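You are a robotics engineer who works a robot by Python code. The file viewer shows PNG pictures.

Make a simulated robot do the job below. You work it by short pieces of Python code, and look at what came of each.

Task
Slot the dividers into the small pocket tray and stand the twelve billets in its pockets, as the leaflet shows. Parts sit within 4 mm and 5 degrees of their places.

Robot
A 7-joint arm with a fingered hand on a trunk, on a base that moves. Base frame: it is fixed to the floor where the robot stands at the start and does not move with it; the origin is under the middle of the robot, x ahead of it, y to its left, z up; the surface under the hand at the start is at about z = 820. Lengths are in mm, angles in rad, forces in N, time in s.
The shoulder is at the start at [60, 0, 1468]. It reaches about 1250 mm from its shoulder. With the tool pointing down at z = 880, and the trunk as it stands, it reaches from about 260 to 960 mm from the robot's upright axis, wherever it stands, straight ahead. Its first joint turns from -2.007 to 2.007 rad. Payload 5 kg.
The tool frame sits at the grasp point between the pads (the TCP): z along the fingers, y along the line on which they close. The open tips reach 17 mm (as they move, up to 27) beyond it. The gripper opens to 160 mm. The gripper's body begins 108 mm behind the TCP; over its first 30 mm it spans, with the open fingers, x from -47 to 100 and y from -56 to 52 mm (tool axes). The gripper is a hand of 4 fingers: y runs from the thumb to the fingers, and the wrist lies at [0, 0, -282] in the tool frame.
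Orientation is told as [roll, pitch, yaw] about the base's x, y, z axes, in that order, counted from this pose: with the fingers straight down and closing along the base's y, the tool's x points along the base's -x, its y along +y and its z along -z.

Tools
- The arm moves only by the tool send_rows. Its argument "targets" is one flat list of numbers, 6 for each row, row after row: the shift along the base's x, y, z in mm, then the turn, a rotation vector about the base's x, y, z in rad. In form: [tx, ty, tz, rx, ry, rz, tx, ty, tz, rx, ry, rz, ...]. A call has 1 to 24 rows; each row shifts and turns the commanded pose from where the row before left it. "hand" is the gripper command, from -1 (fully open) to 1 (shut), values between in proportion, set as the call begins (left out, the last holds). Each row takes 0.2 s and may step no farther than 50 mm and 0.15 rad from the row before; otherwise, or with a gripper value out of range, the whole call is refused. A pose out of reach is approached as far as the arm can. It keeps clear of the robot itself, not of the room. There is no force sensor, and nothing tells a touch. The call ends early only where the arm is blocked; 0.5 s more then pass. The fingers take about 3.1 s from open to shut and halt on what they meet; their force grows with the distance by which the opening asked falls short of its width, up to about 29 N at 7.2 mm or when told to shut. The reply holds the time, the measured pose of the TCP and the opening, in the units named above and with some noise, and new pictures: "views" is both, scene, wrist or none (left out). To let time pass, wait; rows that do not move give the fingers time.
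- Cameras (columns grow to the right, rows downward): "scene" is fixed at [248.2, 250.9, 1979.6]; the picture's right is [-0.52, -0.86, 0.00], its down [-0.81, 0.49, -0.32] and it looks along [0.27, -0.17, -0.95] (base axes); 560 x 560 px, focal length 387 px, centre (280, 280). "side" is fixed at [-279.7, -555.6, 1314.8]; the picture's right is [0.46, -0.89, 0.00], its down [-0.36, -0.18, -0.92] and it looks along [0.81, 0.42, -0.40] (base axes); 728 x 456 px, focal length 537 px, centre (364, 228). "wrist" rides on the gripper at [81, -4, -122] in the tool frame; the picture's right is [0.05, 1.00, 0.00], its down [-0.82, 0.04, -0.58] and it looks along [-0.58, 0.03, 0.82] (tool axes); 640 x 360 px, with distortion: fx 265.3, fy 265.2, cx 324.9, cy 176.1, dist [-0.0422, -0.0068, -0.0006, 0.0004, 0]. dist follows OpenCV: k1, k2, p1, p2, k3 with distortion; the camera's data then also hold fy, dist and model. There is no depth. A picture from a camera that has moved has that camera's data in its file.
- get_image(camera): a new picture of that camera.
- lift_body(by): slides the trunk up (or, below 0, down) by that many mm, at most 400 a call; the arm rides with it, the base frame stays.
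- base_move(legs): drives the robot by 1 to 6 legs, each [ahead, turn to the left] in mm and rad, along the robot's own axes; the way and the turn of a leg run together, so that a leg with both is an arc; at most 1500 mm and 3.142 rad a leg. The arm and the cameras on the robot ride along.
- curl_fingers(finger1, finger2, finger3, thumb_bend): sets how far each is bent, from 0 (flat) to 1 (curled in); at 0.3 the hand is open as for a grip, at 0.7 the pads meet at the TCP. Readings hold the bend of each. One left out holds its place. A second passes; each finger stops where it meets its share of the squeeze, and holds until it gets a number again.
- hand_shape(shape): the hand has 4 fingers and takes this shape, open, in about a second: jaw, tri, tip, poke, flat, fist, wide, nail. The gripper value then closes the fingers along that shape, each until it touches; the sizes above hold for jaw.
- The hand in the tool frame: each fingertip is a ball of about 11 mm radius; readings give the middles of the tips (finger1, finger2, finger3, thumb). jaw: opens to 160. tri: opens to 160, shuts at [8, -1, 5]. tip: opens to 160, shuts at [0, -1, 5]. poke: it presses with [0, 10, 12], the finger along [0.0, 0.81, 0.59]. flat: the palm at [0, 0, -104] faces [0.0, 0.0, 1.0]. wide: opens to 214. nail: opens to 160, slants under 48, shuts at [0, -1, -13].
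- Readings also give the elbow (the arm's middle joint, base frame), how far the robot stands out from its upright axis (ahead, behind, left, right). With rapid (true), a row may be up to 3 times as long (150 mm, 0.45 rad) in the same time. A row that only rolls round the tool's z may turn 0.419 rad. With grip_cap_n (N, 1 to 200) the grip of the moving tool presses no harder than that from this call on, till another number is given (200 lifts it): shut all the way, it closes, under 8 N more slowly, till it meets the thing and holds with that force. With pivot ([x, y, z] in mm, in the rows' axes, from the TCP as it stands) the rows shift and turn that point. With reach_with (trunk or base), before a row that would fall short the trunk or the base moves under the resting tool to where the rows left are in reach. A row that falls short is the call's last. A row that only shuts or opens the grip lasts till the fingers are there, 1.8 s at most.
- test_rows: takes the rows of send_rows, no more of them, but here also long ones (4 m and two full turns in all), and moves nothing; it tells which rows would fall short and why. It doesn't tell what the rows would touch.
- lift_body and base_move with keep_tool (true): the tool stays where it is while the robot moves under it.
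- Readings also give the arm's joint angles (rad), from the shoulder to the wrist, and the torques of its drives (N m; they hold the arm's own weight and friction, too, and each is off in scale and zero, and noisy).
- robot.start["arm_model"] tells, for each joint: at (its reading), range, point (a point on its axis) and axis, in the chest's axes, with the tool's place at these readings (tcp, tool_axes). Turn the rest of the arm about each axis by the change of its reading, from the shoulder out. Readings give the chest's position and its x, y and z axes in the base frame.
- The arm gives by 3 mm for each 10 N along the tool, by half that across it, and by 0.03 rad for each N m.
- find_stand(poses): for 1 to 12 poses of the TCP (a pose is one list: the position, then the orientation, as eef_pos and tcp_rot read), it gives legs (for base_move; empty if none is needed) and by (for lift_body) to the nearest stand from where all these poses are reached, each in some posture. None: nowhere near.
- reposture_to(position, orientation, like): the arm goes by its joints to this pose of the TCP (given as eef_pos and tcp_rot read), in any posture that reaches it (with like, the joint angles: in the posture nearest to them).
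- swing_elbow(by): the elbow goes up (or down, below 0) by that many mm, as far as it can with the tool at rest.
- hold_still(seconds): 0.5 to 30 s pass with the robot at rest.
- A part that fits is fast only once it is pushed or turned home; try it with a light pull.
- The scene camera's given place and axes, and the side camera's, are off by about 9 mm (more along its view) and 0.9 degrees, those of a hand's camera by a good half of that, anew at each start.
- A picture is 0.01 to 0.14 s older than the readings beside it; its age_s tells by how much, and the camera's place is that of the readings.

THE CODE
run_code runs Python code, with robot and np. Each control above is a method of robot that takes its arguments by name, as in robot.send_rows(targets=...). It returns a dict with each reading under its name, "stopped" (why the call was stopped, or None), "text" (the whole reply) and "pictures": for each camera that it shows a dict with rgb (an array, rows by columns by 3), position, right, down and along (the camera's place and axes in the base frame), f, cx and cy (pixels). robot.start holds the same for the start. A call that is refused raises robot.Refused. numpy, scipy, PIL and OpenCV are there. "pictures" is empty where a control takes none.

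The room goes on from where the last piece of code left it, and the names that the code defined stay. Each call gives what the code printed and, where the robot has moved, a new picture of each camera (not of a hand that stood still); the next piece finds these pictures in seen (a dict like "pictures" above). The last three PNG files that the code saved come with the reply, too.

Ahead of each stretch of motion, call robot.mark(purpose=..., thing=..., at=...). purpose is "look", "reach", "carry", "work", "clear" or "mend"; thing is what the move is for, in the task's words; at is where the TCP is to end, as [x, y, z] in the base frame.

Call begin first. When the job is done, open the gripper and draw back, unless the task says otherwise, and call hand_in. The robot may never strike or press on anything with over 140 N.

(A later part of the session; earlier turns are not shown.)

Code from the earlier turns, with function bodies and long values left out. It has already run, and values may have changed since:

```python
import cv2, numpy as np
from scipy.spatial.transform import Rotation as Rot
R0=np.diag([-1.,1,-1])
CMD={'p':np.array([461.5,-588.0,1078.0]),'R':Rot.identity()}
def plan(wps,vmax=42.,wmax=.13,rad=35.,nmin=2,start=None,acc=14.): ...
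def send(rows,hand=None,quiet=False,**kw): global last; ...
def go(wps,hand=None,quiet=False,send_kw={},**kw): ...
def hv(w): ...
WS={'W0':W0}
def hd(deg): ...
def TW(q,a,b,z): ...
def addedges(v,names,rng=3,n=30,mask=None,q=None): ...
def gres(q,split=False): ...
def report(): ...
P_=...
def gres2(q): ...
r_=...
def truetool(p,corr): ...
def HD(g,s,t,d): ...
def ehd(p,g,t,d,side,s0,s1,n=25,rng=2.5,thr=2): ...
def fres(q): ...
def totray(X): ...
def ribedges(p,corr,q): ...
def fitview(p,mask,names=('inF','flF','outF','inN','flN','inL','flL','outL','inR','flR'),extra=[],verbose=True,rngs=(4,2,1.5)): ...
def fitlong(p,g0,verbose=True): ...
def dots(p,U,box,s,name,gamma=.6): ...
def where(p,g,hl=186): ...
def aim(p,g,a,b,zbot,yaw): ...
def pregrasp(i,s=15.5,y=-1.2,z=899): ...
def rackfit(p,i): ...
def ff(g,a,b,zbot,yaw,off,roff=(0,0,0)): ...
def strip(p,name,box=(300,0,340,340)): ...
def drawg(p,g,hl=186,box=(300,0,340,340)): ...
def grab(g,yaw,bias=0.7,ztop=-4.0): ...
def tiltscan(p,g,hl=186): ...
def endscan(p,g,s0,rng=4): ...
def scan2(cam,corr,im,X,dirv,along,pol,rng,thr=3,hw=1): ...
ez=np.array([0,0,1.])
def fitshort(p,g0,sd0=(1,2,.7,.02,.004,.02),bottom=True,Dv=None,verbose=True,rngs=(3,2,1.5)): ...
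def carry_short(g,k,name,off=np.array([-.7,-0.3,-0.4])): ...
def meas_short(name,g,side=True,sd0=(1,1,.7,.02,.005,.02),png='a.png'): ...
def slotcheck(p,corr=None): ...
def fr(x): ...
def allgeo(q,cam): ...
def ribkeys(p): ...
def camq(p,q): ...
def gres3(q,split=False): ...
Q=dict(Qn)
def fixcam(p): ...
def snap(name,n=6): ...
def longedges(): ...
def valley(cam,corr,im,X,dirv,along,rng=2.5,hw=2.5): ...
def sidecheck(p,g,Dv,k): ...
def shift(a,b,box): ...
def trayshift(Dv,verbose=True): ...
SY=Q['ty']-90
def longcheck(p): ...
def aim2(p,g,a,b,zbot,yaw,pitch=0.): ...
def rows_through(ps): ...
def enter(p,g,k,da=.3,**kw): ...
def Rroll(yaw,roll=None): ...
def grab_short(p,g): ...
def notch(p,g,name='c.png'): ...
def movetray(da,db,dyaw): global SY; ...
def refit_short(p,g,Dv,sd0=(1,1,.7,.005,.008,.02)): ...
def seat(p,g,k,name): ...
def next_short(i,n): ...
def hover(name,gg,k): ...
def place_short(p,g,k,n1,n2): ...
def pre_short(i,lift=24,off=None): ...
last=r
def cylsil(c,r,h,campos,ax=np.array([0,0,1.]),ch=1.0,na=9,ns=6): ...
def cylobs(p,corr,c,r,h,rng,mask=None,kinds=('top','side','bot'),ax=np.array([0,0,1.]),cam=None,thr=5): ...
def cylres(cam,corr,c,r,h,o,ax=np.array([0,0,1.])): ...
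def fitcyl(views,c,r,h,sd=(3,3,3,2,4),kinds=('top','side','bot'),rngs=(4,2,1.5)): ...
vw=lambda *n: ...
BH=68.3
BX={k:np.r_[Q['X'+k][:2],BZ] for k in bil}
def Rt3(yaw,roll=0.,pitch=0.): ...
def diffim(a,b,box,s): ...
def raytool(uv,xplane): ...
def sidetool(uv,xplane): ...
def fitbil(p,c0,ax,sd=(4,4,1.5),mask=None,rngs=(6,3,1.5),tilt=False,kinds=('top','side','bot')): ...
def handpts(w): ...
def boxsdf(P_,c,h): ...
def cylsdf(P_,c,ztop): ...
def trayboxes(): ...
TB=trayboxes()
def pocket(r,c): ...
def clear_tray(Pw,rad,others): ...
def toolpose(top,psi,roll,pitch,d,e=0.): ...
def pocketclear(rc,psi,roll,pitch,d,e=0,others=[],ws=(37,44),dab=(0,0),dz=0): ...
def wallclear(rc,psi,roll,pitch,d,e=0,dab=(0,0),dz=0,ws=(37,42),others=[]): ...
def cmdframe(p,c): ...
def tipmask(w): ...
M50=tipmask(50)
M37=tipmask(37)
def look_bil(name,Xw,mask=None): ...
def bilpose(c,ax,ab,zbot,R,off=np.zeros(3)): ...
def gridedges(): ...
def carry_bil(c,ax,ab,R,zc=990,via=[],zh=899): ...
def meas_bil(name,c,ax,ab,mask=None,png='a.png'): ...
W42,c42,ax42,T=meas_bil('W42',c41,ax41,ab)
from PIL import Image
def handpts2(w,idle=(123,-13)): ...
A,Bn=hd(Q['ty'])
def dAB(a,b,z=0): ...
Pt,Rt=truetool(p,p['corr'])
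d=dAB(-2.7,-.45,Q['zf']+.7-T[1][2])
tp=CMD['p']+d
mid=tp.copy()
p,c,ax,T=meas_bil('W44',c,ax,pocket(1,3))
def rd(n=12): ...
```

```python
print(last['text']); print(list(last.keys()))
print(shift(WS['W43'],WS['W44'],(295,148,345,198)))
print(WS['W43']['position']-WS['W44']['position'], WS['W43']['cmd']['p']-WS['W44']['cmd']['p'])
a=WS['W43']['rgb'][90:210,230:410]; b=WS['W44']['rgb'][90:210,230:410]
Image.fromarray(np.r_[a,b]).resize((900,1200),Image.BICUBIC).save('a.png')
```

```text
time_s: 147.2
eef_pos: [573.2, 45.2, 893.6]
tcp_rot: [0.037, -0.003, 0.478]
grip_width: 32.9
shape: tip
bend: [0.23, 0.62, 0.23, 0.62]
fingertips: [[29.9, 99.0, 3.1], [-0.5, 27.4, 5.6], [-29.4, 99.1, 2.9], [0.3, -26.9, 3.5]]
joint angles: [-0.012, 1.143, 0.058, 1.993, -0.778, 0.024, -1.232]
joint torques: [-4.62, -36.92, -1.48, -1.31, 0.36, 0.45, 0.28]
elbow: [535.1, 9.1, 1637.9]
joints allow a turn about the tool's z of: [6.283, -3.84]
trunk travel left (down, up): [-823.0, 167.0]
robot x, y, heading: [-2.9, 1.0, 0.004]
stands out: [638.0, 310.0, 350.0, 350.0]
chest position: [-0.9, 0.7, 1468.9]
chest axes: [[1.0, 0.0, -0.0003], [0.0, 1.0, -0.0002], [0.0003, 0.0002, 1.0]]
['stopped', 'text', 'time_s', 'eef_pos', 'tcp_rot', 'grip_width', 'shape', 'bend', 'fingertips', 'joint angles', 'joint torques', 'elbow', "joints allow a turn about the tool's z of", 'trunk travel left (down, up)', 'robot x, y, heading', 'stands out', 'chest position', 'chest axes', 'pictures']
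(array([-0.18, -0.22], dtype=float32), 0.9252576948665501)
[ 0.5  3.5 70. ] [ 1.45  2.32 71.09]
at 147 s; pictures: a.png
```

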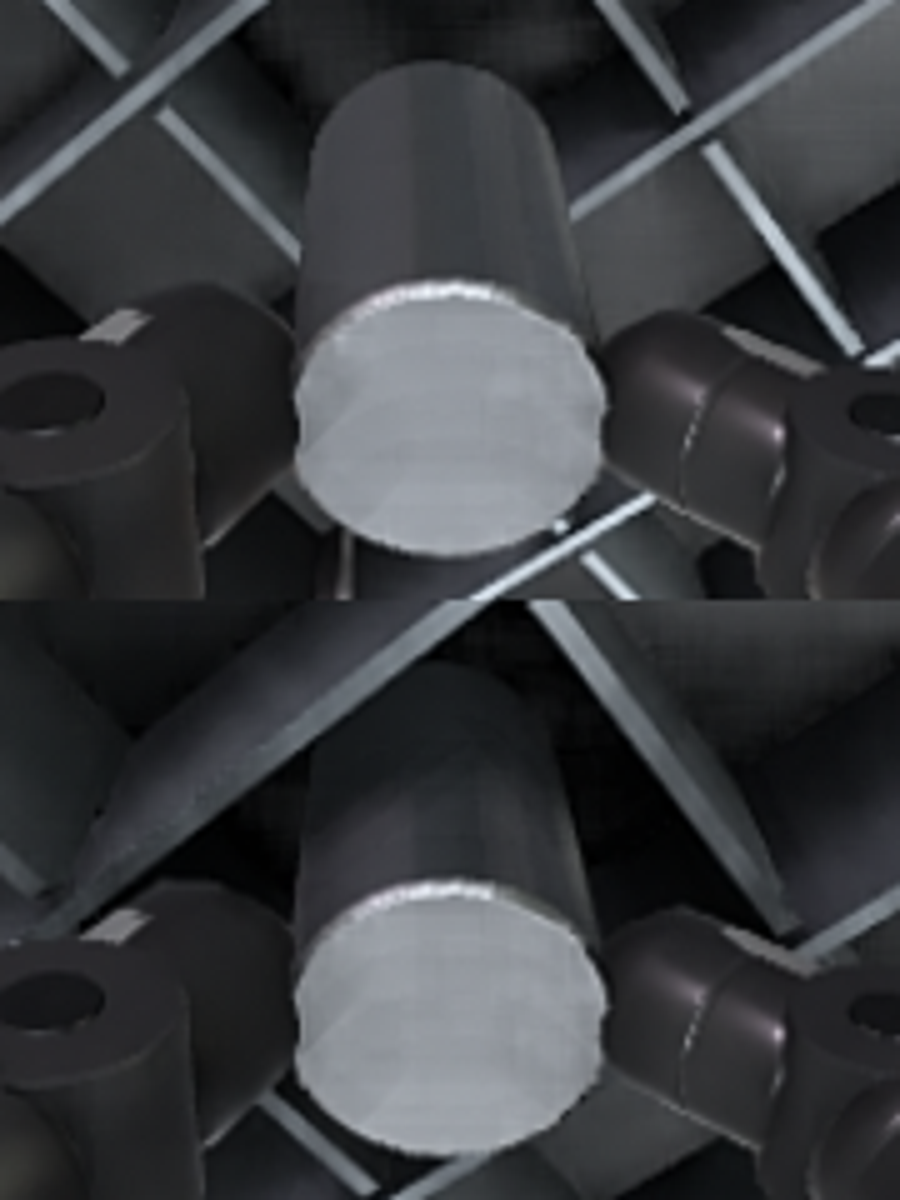

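```python
send([[0,0,-1.6,0,0,0]],quiet=True)
robot.mark(purpose='clear',thing='steel billet 1',at=CMD['p'].round(1).tolist())
r=send([[0]*6],hand=hv(42)); print(r['fingertips'],r['bend'])
p,c,ax,T=meas_bil('W45',c42+[0,0,1],ax42,pocket(1,3))
```

```text
t 149.4 pos [571.7, 43.9, 892.5] cmd [572.21  43.88 893.13] rpy [2.06, -0.17, 27.33] cmd [2.0, 0.0, 27.37] w 42.5 stop None
[[30.5, 113.4, -6.5], [0.5, 30.8, 6.6], [-29.8, 113.3, -6.4], [-0.2, -32.2, 2.7]] [0.12, 0.6, 0.11, 0.6]
billet [ 0.67 -0.16 -0.98] tilt [-0.92 -0.66] n 21 good 20 med 0.15
view fit n 254 med|e| 0.18 d [-0.22  0.53  1.53] [-0.07  0.05  0.04]
true-cmd [ 0.97  0.93 -1.12] top [ -1.26  -0.09 892.99] bottom [ -1.22  -0.21 824.69]
at 149 s; pictures: scene, wrist, side, a.png
```

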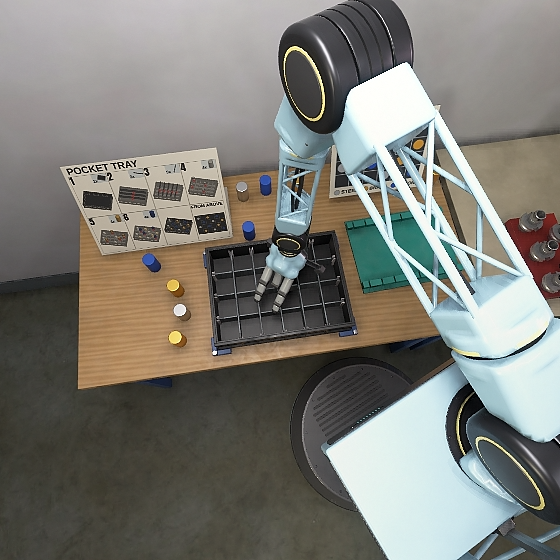

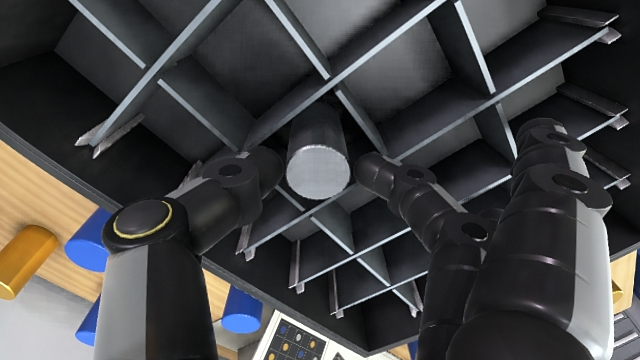

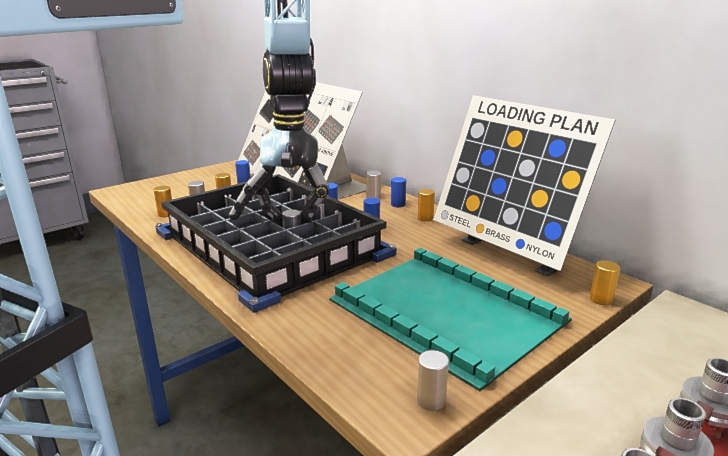

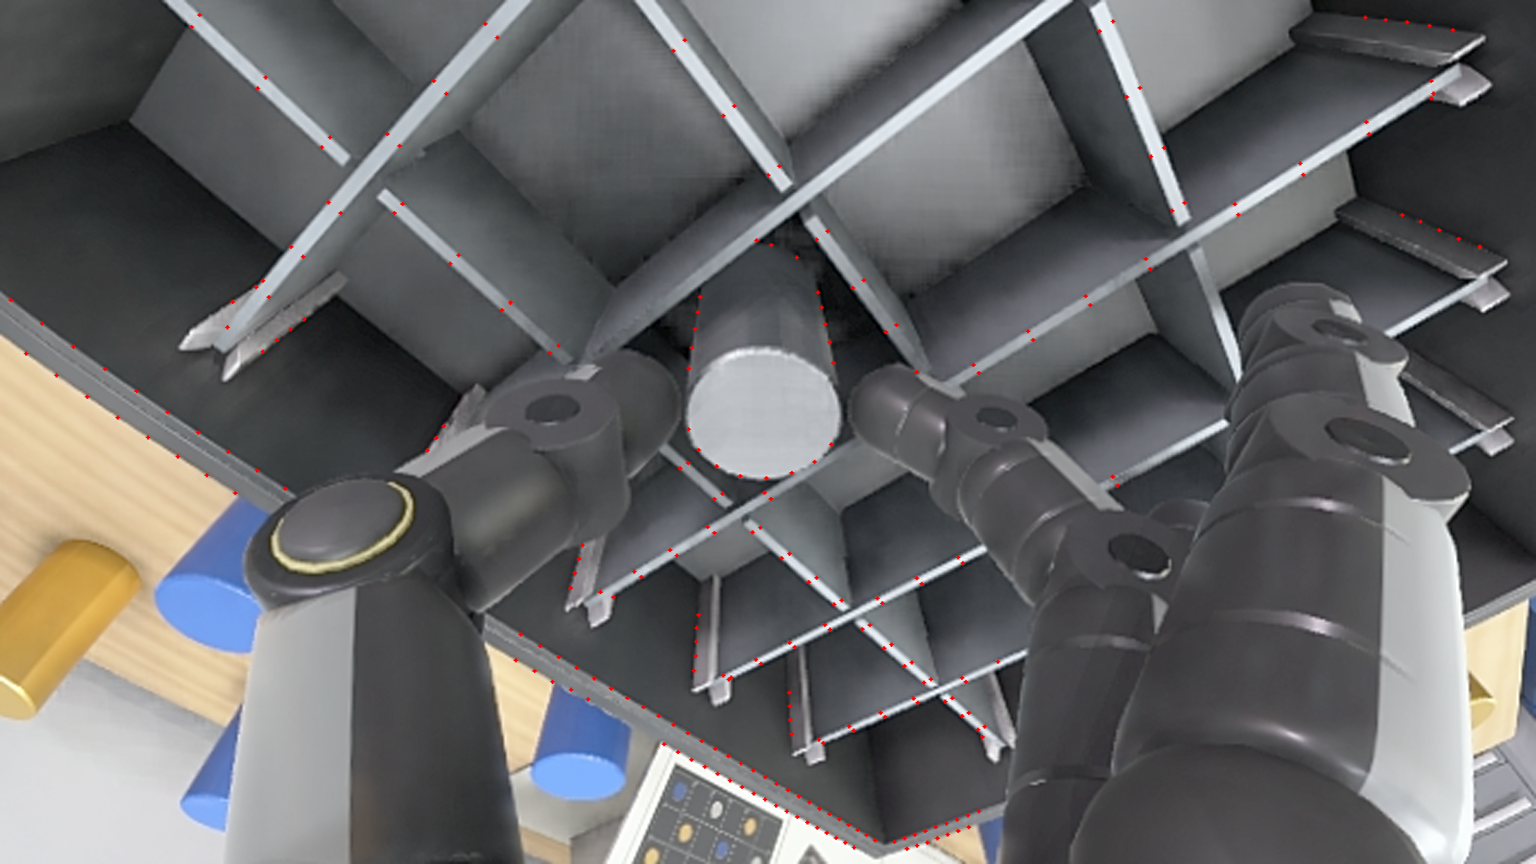

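```python
print({k:np.round(v,1).tolist() for k,v in BX.items()})
PLACED={'sR1':((1,3),np.array([-1.2,-.1]))}
ASSIGN=[('sR2',(3,3)),('sL',(2,0)),('sB',(0,0)),('bL1',(0,2)),('bL2',(3,1)),('bB',(2,4)),('bR',(1,5)),('nB3',(0,4)),('nB1',(3,5)),('nB2',(2,2)),('nL',(1,1))]
def toolpose(top,psi,roll,pitch,d,e=0.):
    R=Rt3(SY+psi,roll,pitch); M=R.as_matrix()@R0; h,l=hd(SY+psi)
    return top-[0,0,d]-h*e-M@np.array([0,.6,5.]),R
def hpts(w,idle=None):
    H=handpts2(w,idle or (123,-13)); act=(abs(H[:,0])<15)&(H[:,2]>-60)
    H[act,1]+=1.2*(w<40)+.3
    return H
def cardsdf(T):
    out=[]
    for a0,a1,b0,z0,b1,z1 in((115,536,207,822,354,1086),(-510,-209,276,868,378,1118)):
        u=np.array([b1-b0,z1-z0],float); L=np.linalg.norm(u); u/=L; n=np.array([u[1],-u[0]])
        q=T[:,1:]-[b0,z0]; P_=np.c_[T[:,0],q@u,q@n]
        out.append(boxsdf(P_,np.array([(a0+a1)/2,L/2,3]),np.array([(a1-a0)/2,L/2,5])))
    out.append(boxsdf(T,np.array([325,305,824]),np.array([195,95,6])))
    out.append(438-T[:,1]+15)
    return np.min(out,0)
def scene_clear(P_,R,H,skip=None,placed=None,standing=None):
    M=R.as_matrix()@R0; T=totray(H[:,:3]@M.T+P_); D=boxsdf(T[:,None,:],TB[0][None],TB[1][None])-H[:,3:4]
    wall=[0,1,10,11]; dw=D[:,wall].min(); do=np.delete(D,wall,1).min(); dc=(cardsdf(T)-H[:,3]).min()
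    db=[99]+[(cylsdf(T,pocket(*rc),Q['zf']+BH)-H[:,3]).min() for rc in placed]+[(cylsdf(T,totray(BX[k])[0],889.2)-H[:,3]).min() for k in standing if k!=skip]
    return np.array([dw,do,min(db),dc])
def state(i):
    return [(1,3)]+[rc for k,rc in ASSIGN[:i]],[k for k,rc in ASSIGN[i:]]
def placeclear(i,psi,roll=2,pitch=0,d=6.8,e=0,dab=(0,0),dz=.7,idle=None,ws=(37,42)):
    k,rc=ASSIGN[i]; pl,st=state(i); P_,R=toolpose(TW(Q,*(pocket(*rc)+dab),Q['zf']+BH+dz),psi,roll,pitch,d,e)
    return np.min([scene_clear(P_,R,hpts(w,idle),k,pl,st) for w in ws],0)
def pickclear(i,psi,roll=2,pitch=0,d=6.8,e=0,idle=None):
    k,rc=ASSIGN[i]; pl,st=state(i); P_,R=toolpose(np.r_[BX[k][:2],889.2],psi,roll,pitch,d,e)
    return np.min([scene_clear(P_,R,hpts(w,idle),k,pl,st) for w in (37,50)],0)
for i in (0,1,3,4,5,6,7,9,10):
    print(ASSIGN[i])
    for psi in range(-100,131,10):
        a=placeclear(i,psi); b=placeclear(i,psi,idle=(99,3))
        if a[0]>1.5 and a[2]>1.5: print('   ',psi,a.round(1),b.round(1))
```

```text
{'nL': [826.6, 376.7, 889.2], 'bL1': [715.2, 350.0, 889.2], 'sL': [637.2, 365.5, 889.2], 'bL2': [573.0, 410.8, 889.2], 'sB': [900.1, 13.0, 889.2], 'nB1': [882.6, -63.6, 889.2], 'nB2': [765.6, 65.5, 889.2], 'nB3': [723.5, -68.5, 889.2], 'sR1': [327.1, -222.8, 889.1], 'sR2': [255.1, -386.5, 889.2], 'bB': [830.5, -156.5, 889.2], 'bR': [626.2, -561.8, 889.2]}
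('sR2', (3, 3))
    -30 [  1.9  -1.2  73.5 233.3] [  1.9  -1.2  63.3 233.3]
    -20 [  6.2  -1.1  90.7 246.3] [  6.2  -1.1  80.2 246.3]
    -10 [ 13.7   0.   99.  262.7] [ 10.9   0.   96.2 262.7]
    0 [  3.5   0.2  99.  281.6] [ -6.6   0.2  99.  280. ]
    10 [  3.6   0.   99.  301.9] [-10.4   0.   99.  296.2]
    20 [  6.9  -1.1  98.  323. ] [  4.8  -1.1  98.  313.4]
    30 [  2.1  -1.2  89.3 334.2] [  0.2  -1.2  89.3 330.9]
('sL', (2, 0))
    -100 [ 10.7  -1.1  99.  131.2] [  7.8  -1.1  99.  131.2]
    -90 [  2.9  -1.1  96.2 134.1] [ -9.7  -1.1  89.4 134.1]
    -80 [  4.9  -1.1  75.2 131.2] [ -7.3  -1.1  72.2 131.2]
    -70 [  4.4  -1.2  54.6 131.6] [  4.4  -1.2  54.6 131.6]
    70 [  4.4  -1.2  59.1 199. ] [-10.5  -1.2  58.6 199. ]
    80 [  4.9  -1.1  80.1 196.4] [ -9.9  -1.1  75.  196.4]
    90 [  4.5  -1.1  99.  195.5] [ -9.7  -1.1  92.5 195.5]
    100 [  2.8  -1.1  99.  196.4] [ -9.9  -1.1  99.  196.4]
    110 [  2.8  -1.2  94.4 199. ] [-10.5  -1.2  94.4 199. ]
('bL1', (0, 2))
    -30 [ 2.1 -1.2 12.  44.4] [ 0.2 -1.2  4.2 44.4]
    -20 [ 6.9 -1.1  5.2 59.3] [ 4.8 -1.1 -6.7 58.1]
    -10 [ 3.6  0.   5.2 76. ] [-10.4   0.   -3.6  71.4]
    0 [ 3.5  0.2  8.8 94.1] [-6.6  0.2  8.8 85.9]
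    10 [ 13.7   0.    5.2 113. ] [ 10.9   0.   -3.6 101.2]
    20 [  6.2  -1.1   5.2 130.2] [  6.2  -1.1  -6.7 116.9]
    30 [  1.9  -1.2  12.  134.9] [  1.9  -1.2   4.2 132.4]
('bL2', (3, 1))
    -30 [  1.9  -1.2  10.6 226.9] [-14.   -1.2 -11.7 226.9]
    -20 [  2.8  -1.1  16.9 242.8] [-13.8  -1.1  -9.1 242.8]
    -10 [  5.6   0.   27.6 260.8] [-14.    0.    6.7 259.9]
    0 [ 10.4   0.2  39.9 280.5] [-14.    0.2  21.5 276. ]
    10 [  6.3   0.   48.6 301.2] [-14.    0.   36.9 293. ]
    20 [  6.9  -1.1  51.5 296.2] [-13.8  -1.1  51.5 296.2]
    30 [  2.1  -1.2  55.3 288.6] [-14.   -1.2  55.3 288.6]
('bB', (2, 4))
    -100 [ 34.3  -1.1  27.1 197.4] [ 34.3  -1.1  27.1 197.4]
    -90 [ 41.1  -1.1  33.4 198.3] [ 41.1  -1.1  13.3 198.3]
    -80 [ 37.8  -1.1  21.8 205.2] [ 37.8  -1.1  -2.  205.2]
    -70 [ 38.3  -1.2  12.7 201.3] [ 38.3  -1.2 -11.7 201.3]
    -60 [ 42.3  -1.2  10.2 200.3] [ 42.3  -1.2 -11.7 200.3]
    -50 [ 49.6  -1.2  14.9 204.7] [ 49.6  -1.2  -3.  204.7]
    -40 [ 44.3  -1.2  11.5 200.6] [ 44.3  -1.2 -11.2 200.6]
    -30 [ 40.6  -1.2  10.6 200.8] [ 40.6  -1.2 -11.7 200.8]
    -20 [ 38.4  -1.1  16.9 206.5] [ 38.4  -1.1  -9.1 206.5]
    -10 [ 36.7   0.   27.6 217.2] [ 36.7   0.    6.7 217.2]
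    0 [ 36.    0.2  39.9 231.9] [ 36.    0.2  21.5 231.9]
    10 [ 36.7   0.   27.6 249.7] [ 36.7   0.    6.7 249.5]
    20 [ 25.1  -1.1  16.9 269.4] [ 25.1  -1.1  -9.1 265. ]
    30 [ 10.4  -1.2  10.6 276. ] [ 10.4  -1.2 -11.7 276. ]
    40 [  3.   -1.2  11.5 268.5] [  3.   -1.2 -11.2 268.5]
    50 [  2.8  -0.8  14.9 262.9] [ -2.4  -0.8  -3.  262.9]
    60 [  3.9  -1.2  10.2 259.5] [ -8.   -1.2 -11.7 259.5]
    70 [  2.8  -1.2  12.7 258.4] [-10.5  -1.2 -11.7 258.4]
    80 [  2.8  -1.1  21.8 259.7] [ -9.9  -1.1  -2.  259.7]
    90 [  4.5  -1.1  33.4 263.4] [ -6.1  -1.1  13.3 263.4]
    100 [  2.8  -1.1  27.1 269.2] [ -9.9  -1.1  27.1 269.2]
    110 [  2.8  -1.2  21.9 268.5] [-10.5  -1.2  21.9 268.5]
    120 [  3.9  -1.2  19.9 265. ] [ -8.   -1.2  19.9 265. ]
    130 [  2.8  -0.8  20.5 263.9] [ -3.3  -0.8  20.5 263.9]
('bR', (1, 5))
    -100 [  4.9  -1.1  27.1 120.6] [ -9.9  -1.1  27.1 120.6]
    -90 [  4.5  -1.1  34.5 115.9] [ -9.7  -1.1  34.5 115.9]
    -80 [  2.8  -1.1  42.9 118.5] [ -9.9  -1.1  42.9 118.5]
    -70 [  2.8  -1.2  51.2 127.9] [-10.5  -1.2  51.2 127.9]
    70 [  3.6  -1.2  12.7 180.1] [  3.6  -1.2 -11.7 180.1]
    80 [ 10.7  -1.1  21.8 179.4] [  7.8  -1.1  -2.  179.4]
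    90 [  2.9  -1.1  33.4 181.2] [ -9.7  -1.1  13.3 181.2]
    100 [  4.9  -1.1  43.9 185.5] [ -7.3  -1.1  28.5 185.5]
    110 [  4.4  -1.2  52.2 191.8] [  4.4  -1.2  43.8 191.8]
('nB3', (0, 4))
    -30 [  2.1  -1.2  12.  119.7] [  0.2  -1.2   4.2 119.7]
    -20 [  6.9  -1.1   5.2 115.1] [  4.8  -1.1  -6.7 115.1]
    -10 [  3.6   0.    5.2 117.2] [-10.4   0.   -3.6 117.2]
    0 [  3.5   0.2   8.8 125.5] [ -6.6   0.2   8.8 125.5]
    10 [ 13.7   0.    5.2 138.6] [ 10.9   0.   -3.6 138.6]
    20 [  6.2  -1.1   5.2 155. ] [  6.2  -1.1  -9.1 155. ]
    30 [  1.9  -1.2  10.6 151.3] [  1.9  -1.2 -11.7 151.3]
('nB2', (2, 2))
    -100 [ 37.8  -1.1   5.2 149.9] [ 37.8  -1.1  -2.  149.9]
    -90 [ 41.1  -1.1  11.1 143.8] [ 41.1  -1.1  11.1 143.8]
    -80 [ 37.8  -1.1   5.2 143.9] [ 37.8  -1.1   5.2 143.9]
    -70 [ 38.3  -1.2   5.2 148. ] [ 38.3  -1.2   5.2 148. ]
    -60 [ 42.3  -1.2  14.7 143.2] [ 42.3  -1.2  14.2 143.2]
    -50 [ 45.8  -1.2  20.5 144.8] [ 45.8  -1.2  20.5 144.8]
    -40 [ 35.   -1.2  20.3 152.3] [ 35.   -1.2  20.3 152.3]
    -30 [ 27.5  -1.2  12.  164.6] [ 27.5  -1.2   4.2 164.6]
    -20 [ 23.6  -1.1   5.2 179.6] [ 23.6  -1.1  -6.7 179.6]
    -10 [ 23.2   0.    5.2 196.8] [ 23.2   0.   -3.6 194.2]
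    0 [ 26.3   0.2   8.8 215.8] [ 26.3   0.2   8.8 209.9]
    10 [ 23.2   0.    5.2 235.9] [ 23.2   0.   -3.6 226.6]
    20 [ 23.6  -1.1   5.2 251.2] [ 23.6  -1.1  -9.1 243.8]
    30 [ 10.4  -1.2  10.6 245.9] [ 10.4  -1.2 -11.7 245.9]
    40 [  3.   -1.2  11.5 240.2] [  3.   -1.2 -11.2 240.2]
    50 [  2.8  -0.8  14.9 233.1] [ -2.4  -0.8  -3.  233.1]
    60 [  3.9  -1.2  10.2 225.9] [ -8.   -1.2 -11.7 225.9]
    70 [  2.8  -1.2  12.7 220. ] [-10.5  -1.2 -11.7 220. ]
    80 [  2.8  -1.1  21.8 215.8] [ -9.9  -1.1  -2.  215.8]
    90 [  4.5  -1.1  33.4 211.5] [ -6.1  -1.1  13.3 211.5]
    100 [  2.8  -1.1  21.8 208.4] [ -9.9  -1.1  -2.  208.4]
    110 [  2.8  -1.2  12.7 207.6] [-10.5  -1.2 -11.7 207.6]
    120 [  3.9  -1.2  10.2 209.1] [ -8.   -1.2 -11.7 209.1]
    130 [  2.8  -0.8  14.9 212.8] [ -2.4  -0.8  -3.  212.8]
('nL', (1, 1))
    -100 [ 2.8 -1.1 21.8 72.1] [-9.9 -1.1 -2.  72.1]
    -90 [ 4.5 -1.1 33.4 74.1] [-6.1 -1.1 13.3 74.1]
    -80 [ 2.8 -1.1 21.8 76.3] [-9.9 -1.1 -2.  76.3]
    -70 [ 2.8 -1.2 12.7 71.9] [-10.5  -1.2 -11.7  71.9]
    -60 [ 3.9 -1.2 10.2 75.2] [ -8.   -1.2 -11.7  75.2]
    -50 [ 2.8 -1.2 14.9 82.1] [-3.3 -1.2 -3.  82.1]
    -40 [ 3.  -1.2 11.5 92. ] [-11.8  -1.2 -11.2  92. ]
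    -30 [  3.2  -1.2  10.6 104.5] [-14.   -1.2 -11.7 104.5]
    -20 [  2.8  -1.1  16.9 119.4] [-13.8  -1.1  -9.1 118.2]
    -10 [  5.6   0.   27.6 136.1] [-14.    0.    6.7 131.5]
    0 [ 10.4   0.2  39.2 154.2] [-14.    0.2  21.5 146.2]
    10 [  5.6   0.   27.6 172.9] [-14.    0.    6.7 162. ]
    20 [  2.8  -1.1  16.9 167.7] [-13.8  -1.1  -9.1 167.7]
    30 [  3.2  -1.2  10.6 162.2] [-14.   -1.2 -11.7 162.2]
    40 [  4.6  -1.2  11.5 156.9] [-11.8  -1.2 -11.2 156.9]
    50 [  2.8  -0.8  14.9 151.8] [ -3.3  -0.8  -3.  151.8]
    60 [  4.5  -1.2  10.2 146.1] [  4.5  -1.2 -11.7 146.1]
    70 [ 16.7  -1.2   5.2 142.1] [ 16.7  -1.2 -11.7 142.1]
    80 [ 34.3  -1.1   5.2 139.8] [ 34.3  -1.1  -2.  139.8]
    90 [ 41.1  -1.1  11.1 136.9] [ 41.1  -1.1  11.1 136.9]
    100 [ 37.8  -1.1   5.2 136.7] [ 37.8  -1.1  -2.  136.7]
    110 [ 38.3  -1.2   5.2 138.9] [ 38.3  -1.2 -11.7 138.9]
    120 [ 42.3  -1.2  10.2 141.1] [ 42.3  -1.2 -11.7 141.1]
    130 [ 49.6  -0.8  14.9 144.3] [ 49.6  -0.8  -3.  144.3]
at 149 s; pictures: none, as the robot has not moved
```

```python
NAME={'sR1':'steel billet 1','sR2':'steel billet 2','sL':'steel billet 3','sB':'steel billet 4','bL1':'brass billet 1','bL2':'brass billet 2','bB':'brass billet 3','bR':'brass billet 4','nB3':'nylon billet 1','nB1':'nylon billet 2','nB2':'nylon billet 3','nL':'nylon billet 4'}
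def sweep(wps,H,skip,pl,st,start=None,**kw):
    rows=plan(wps,start=start,**kw); s=start or CMD; P_,R=s['p'].copy(),s['R']; out=[]
    for row in rows:
        for t in range(4):
            P_=P_+row[:3]/4; R=Rot.from_rotvec(row[3:]/4)*R; out.append(scene_clear(P_,R,H,skip,pl,st))
    return np.min(out,0),len(rows)
def clear_wps(nxt,zc=945,dx=15):
    up=CMD['p'].copy(); up[2]=zc; v=nxt-up; v[2]=0; v*=dx/np.linalg.norm(v)
    return [(up-[0,0,8],CMD['R'],14),(up+v,CMD['R'])]
def reach_wps(k,psi,roll=2,pitch=0,d=6.8,e=0,zc=965,hov=26,via=[]):
    P_,R=toolpose(BX[k],psi,roll,pitch,d,e); P_=P_+[0,0,hov]; mid=P_.copy(); mid[2]=zc
    return via+[(mid,R,30),(P_,R)],P_
i=0;k,rc=ASSIGN[i]; pl,st=state(i)
print(pickclear(i,-10),pickclear(i,-10,idle=(99,3)))
w1=clear_wps(BX[k]); w2,Ph=reach_wps(k,-10)
print(sweep(w2,hpts(50),None,pl,st,start=dict(p=w1[-1][0],R=w1[-1][1])))
print(robot.test_rows(targets=[float(v) for v in rows_through([w[:2] for w in w1+w2]).ravel()])['text'])
robot.mark(purpose='clear',thing=NAME['sR1'],at=w1[-1][0].round(1).tolist())
r=go(w1,acc=10,vmax=30); print(r['fingertips'],r['bend'])
robot.mark(purpose='reach',thing=NAME[k],at=Ph.round(1).tolist())
r=go(w2,hand=hv(50)); print(r['fingertips'],r['bend'])
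p,c,n,err=look_bil('W46',BX[k]); print(n,err)
```

```text
[217.3  231.56  99.   307.59] [217.3  231.56  99.   307.59]
(array([ 34.8 ,  51.56,  14.37, 234.97]), 16)
every row is in reach
fingertips at the last pose, as now bent (base frame): [[291.0, -276.0, 923.0], [272.0, -361.0, 908.0], [341.0, -308.0, 923.0], [237.0, -415.0, 908.0]]
t 150.8 pos [563.4, 33.2, 944.4] cmd [563.32  31.81 945.  ] rpy [2.06, -0.17, 27.27] cmd [2.0, 0.0, 27.37] w 43.2 stop None
[[30.9, 123.5, -15.8], [0.5, 30.8, 6.6], [-30.3, 124.7, -15.6], [-0.2, -32.2, 2.7]] [0.02, 0.6, 0.01, 0.59]
t 154.6 pos [253.6, -389.0, 913.7] cmd [ 254.68 -387.15  913.38] rpy [2.12, 0.06, -32.54] cmd [2.0, 0.0, -32.63] w 51.3 stop None
[[30.9, 123.5, -15.8], [0.1, 35.4, 5.4], [-30.3, 124.7, -15.6], [-0.2, -37.1, 4.0]] [0.02, 0.57, 0.01, 0.57]
model [-0.06  4.04 25.12]
billet [ 1.46  1.21 24.14] tilt [0. 0.] n 29 good 27 med 0.23
27 3.356736431937093
at 155 s; pictures: scene, wrist, side, a.png
```

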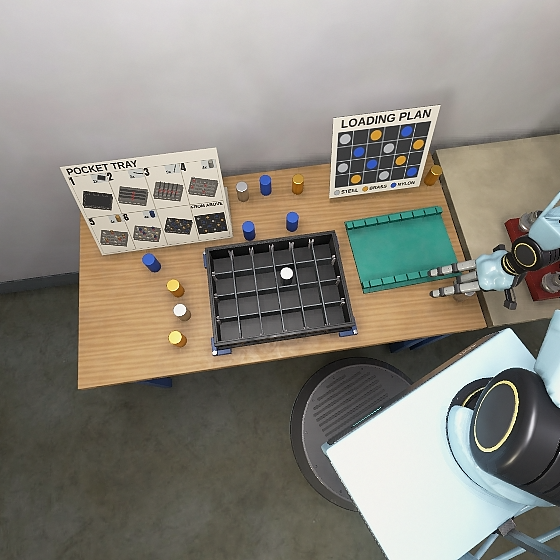

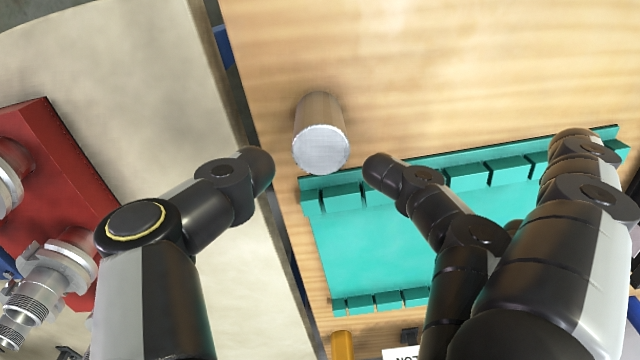

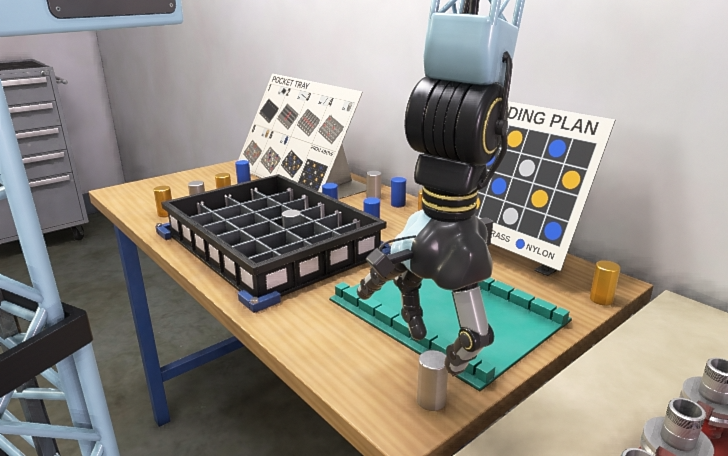

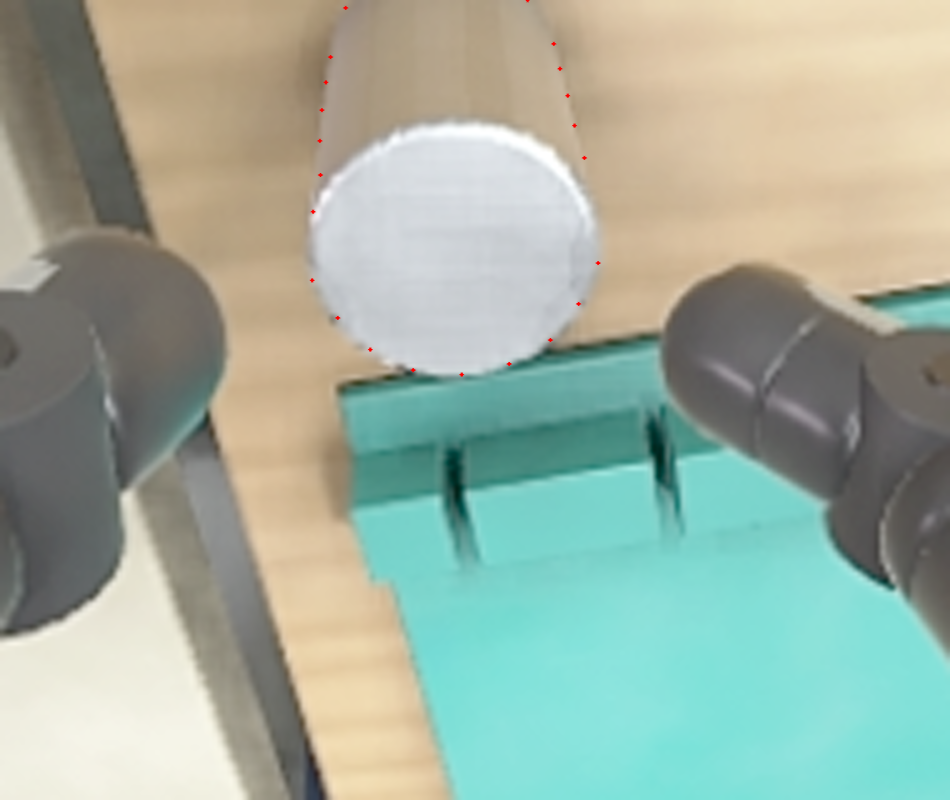

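```python
def ctarget(roll=2,pitch=0,d=6.8,e=0):
    P_,R=toolpose(np.zeros(3),0,roll,pitch,d,e); M=R.as_matrix()@R0; return -P_@M, M.T@ez
def descend(p,c,k,roll=2,pitch=0,d=6.8,e=0):
    ct,ax=ctarget(roll,pitch,d,e); M=CMD['R'].as_matrix()@R0; tp=CMD['p']+M@(c-ct)
    robot.mark(purpose='reach',thing=NAME[k],at=tp.round(1).tolist())
    mid=tp.copy(); mid[2]=CMD['p'][2]-10
    go([(mid,CMD['R'],6),(tp,CMD['R'])],acc=7,vmax=14); return ct,ax
ct,ax=descend(p,c,k); print(ct)
p=snap('W47',4); c,ax_,n=fitbil(p,ct,ax,mask=M50,sd=(2,2,.8),rngs=(3,2,1.5))
if np.linalg.norm((c-ct)[:2])<2.5:
    r=send([[0]*6],hand=hv(24)); print(r['fingertips'],r['bend'])
    p=snap('W48',4); c,ax_,n=fitbil(p,c,ax,mask=M37,sd=(2,2,.8),rngs=(3,2,1.5)); dots(p,p['UB'],(230,100,420,260),5,'a.png')
```

```text
t 155.8 pos [254.6, -385.5, 887.0] cmd [ 254.15 -385.29  887.47] rpy [2.06, 0.0, -32.6] cmd [2.0, 0.0, -32.63] w 51.3 stop None
[-0.    0.84 -1.8 ]
billet [ 0.01 -1.1  -2.77] tilt [0. 0.] n 30 good 26 med 0.24
t 157.9 pos [255.0, -385.0, 886.6] cmd [ 254.15 -385.29  887.47] rpy [2.18, 0.0, -32.6] cmd [2.0, 0.0, -32.63] w 34.5 stop None
[[29.8, 96.2, 3.8], [-0.1, 25.5, 4.6], [-29.9, 100.8, 1.9], [-0.4, -28.8, 2.5]] [0.26, 0.63, 0.23, 0.61]
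billet [ 0.09 -0.44 -3.79] tilt [ 0. -0.] n 25 good 24 med 0.13
at 158 s; pictures: scene, wrist, side, a.png
```

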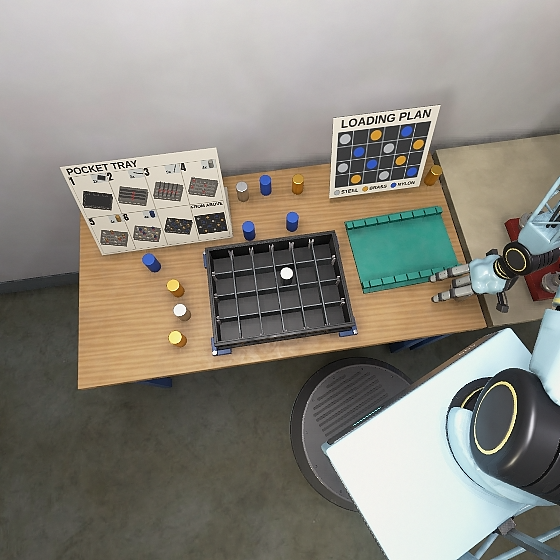

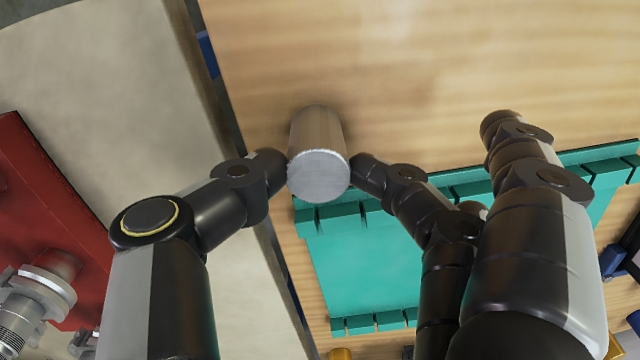

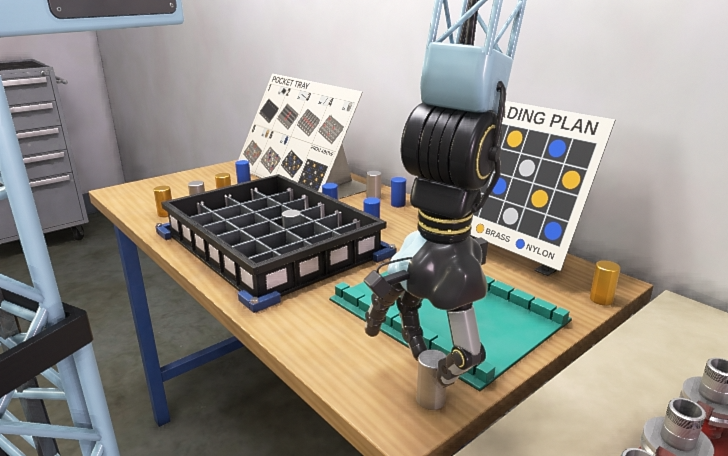

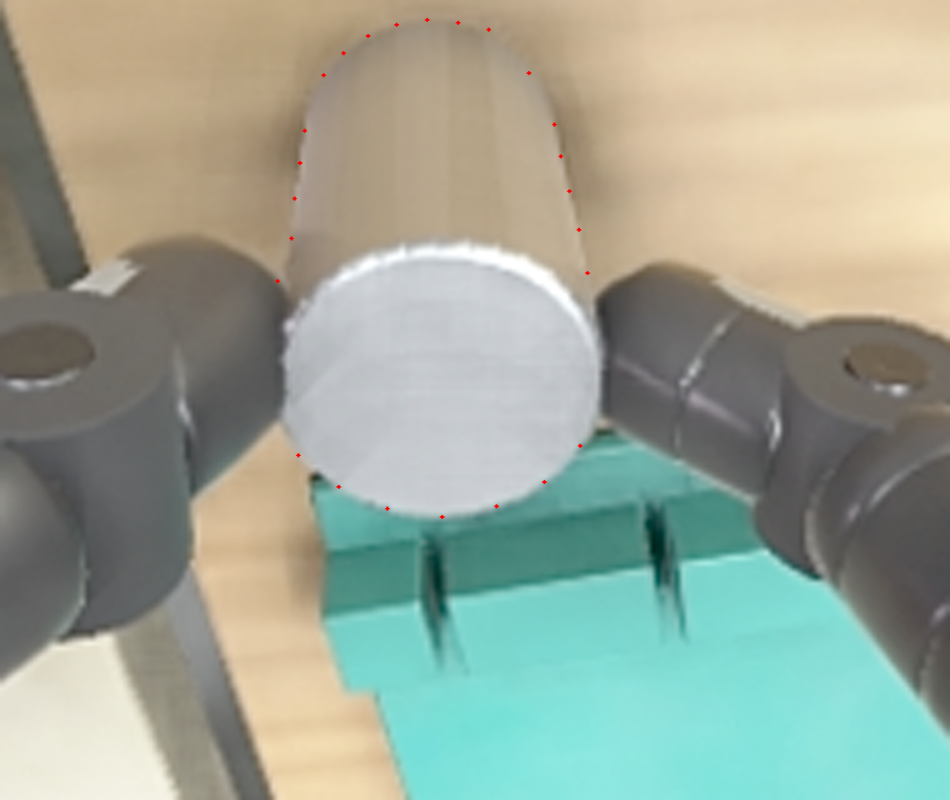

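```python
def carry_wps(c,ax,ab,R,zc=985,via=[],zh=899):
    tp=bilpose(c,ax,ab,zh,R,np.array([1.2,1.0,-1.5])); up=CMD['p'].copy(); up[2]=zc; mid=tp.copy(); mid[2]=zc
    return [(up,CMD['R'],35)]+via+[(mid,R,25),(tp,R)],tp
ab=pocket(*rc); w,tp=carry_wps(c,ax,ab,Rt3(SY-10,2))
robot.mark(purpose='carry',thing=NAME[k],at=tp.round(1).tolist())
r=go(w,acc=10,vmax=38); print(r['fingertips'],r['bend'])
p,c,ax,T=meas_bil('W49',c,ax,ab)
```

```text
t 163.1 pos [443.0, 97.6, 964.2] cmd [445.5   97.8  965.02] rpy [2.23, 0.11, -32.6] cmd [2.0, 0.0, -32.63] w 34.3 stop None
[[29.8, 94.7, 3.5], [-0.1, 25.5, 4.6], [-30.5, 95.6, 3.8], [-0.4, -28.8, 2.5]] [0.28, 0.63, 0.26, 0.61]
billet [-0.49  0.31 -3.7 ] tilt [0.78 0.4 ] n 26 good 25 med 0.14
view fit n 401 med|e| 0.18 d [-0.03  1.81  0.95] [ 0.18  0.03 -0.02]
true-cmd [-0.05 -0.87 -1.64] top [ -1.6    0.27 967.09] bottom [ -2.    -0.51 898.8 ]
at 163 s; pictures: scene, wrist, side, a.png
```

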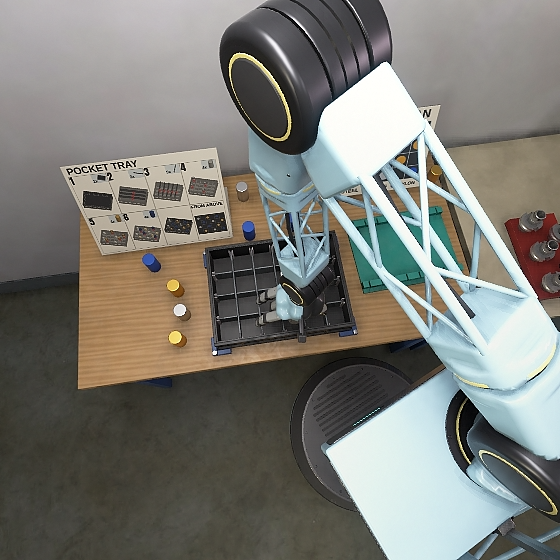

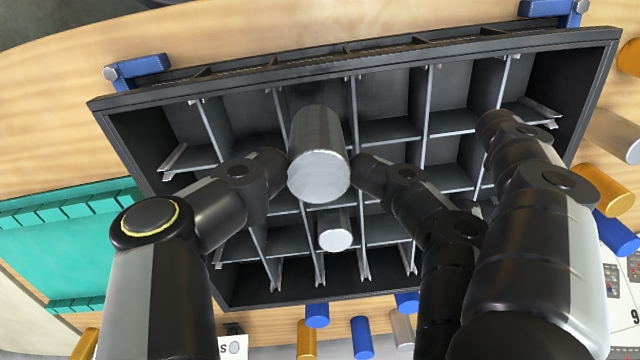

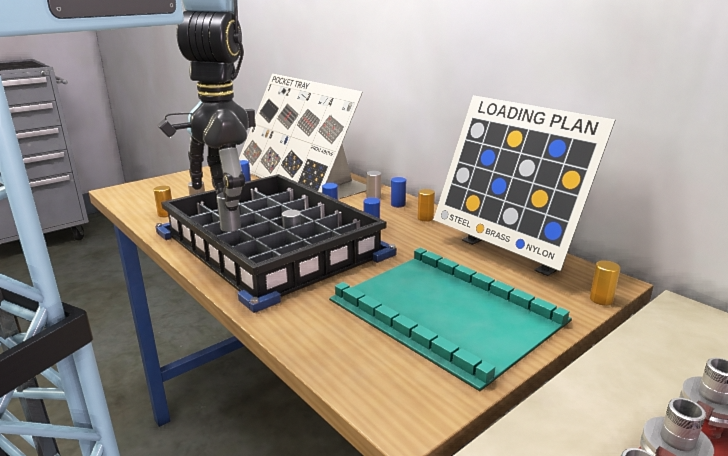

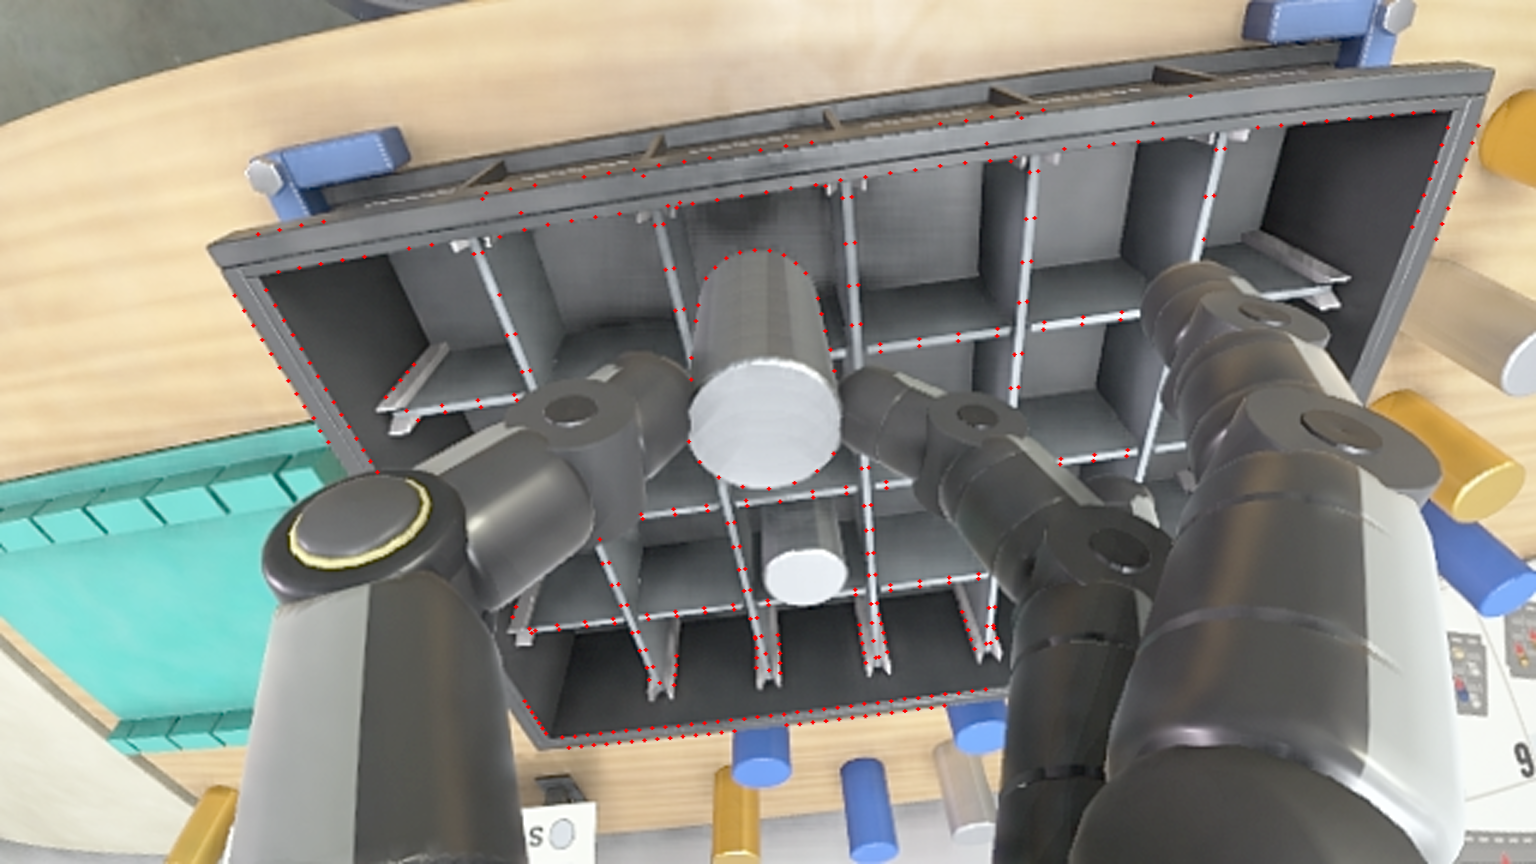

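```python
def predict(p,T,i,dab=(0,0),zb=825.7,ws=(37,42)):
    Pt,Rt=truetool(p,p['corr']); m=(T[0]*.35+T[1]*.65); d=dAB(dab[0]-m[0],dab[1]-m[1],zb-T[1][2]); pl,st=state(i); f=last['fingertips'][0]
    R=Rot.from_matrix(Rt@R0)
    print('d',d,'clear',[scene_clear(Pt+d,R,hpts(w,(f[1],f[2])),ASSIGN[i][0],pl,st).round(1).tolist() for w in ws]); return d
def lower(d,k):
    tp=CMD['p']+d; robot.mark(purpose='carry',thing=NAME[k],at=tp.round(1).tolist())
    mid=tp.copy(); mid[2]=CMD['p'][2]-25
    return go([(mid,CMD['R'],15),(tp,CMD['R'])],acc=7,vmax=22)
d=predict(p,T,0,zb=826.6)
lower(d,k)
c0_,ax0_=c,ax
p,c,ax,T=meas_bil('W50',c,ax,ab)
```

```text
d [  0.94   1.62 -72.2 ] clear [[10.2, -1.0, 94.7, 262.4], [10.2, -1.1, 94.7, 262.4]]
t 164.7 pos [446.2, 99.9, 892.8] cmd [446.44  99.42 892.83] rpy [2.23, 0.11, -32.6] cmd [2.0, 0.0, -32.63] w 34.3 stop None
billet [-0.04  0.26 -3.88] tilt [-0.06 -1.21] n 22 good 20 med 0.18
view fit n 268 med|e| 0.22 d [0.43 1.64 1.19] [ 0.13 -0.   -0.1 ]
true-cmd [ 1.66 -0.37  0.13] top [  1.41   1.45 896.85] bottom [  0.79   2.13 828.55]
at 165 s; pictures: scene, wrist, side, a.png
```

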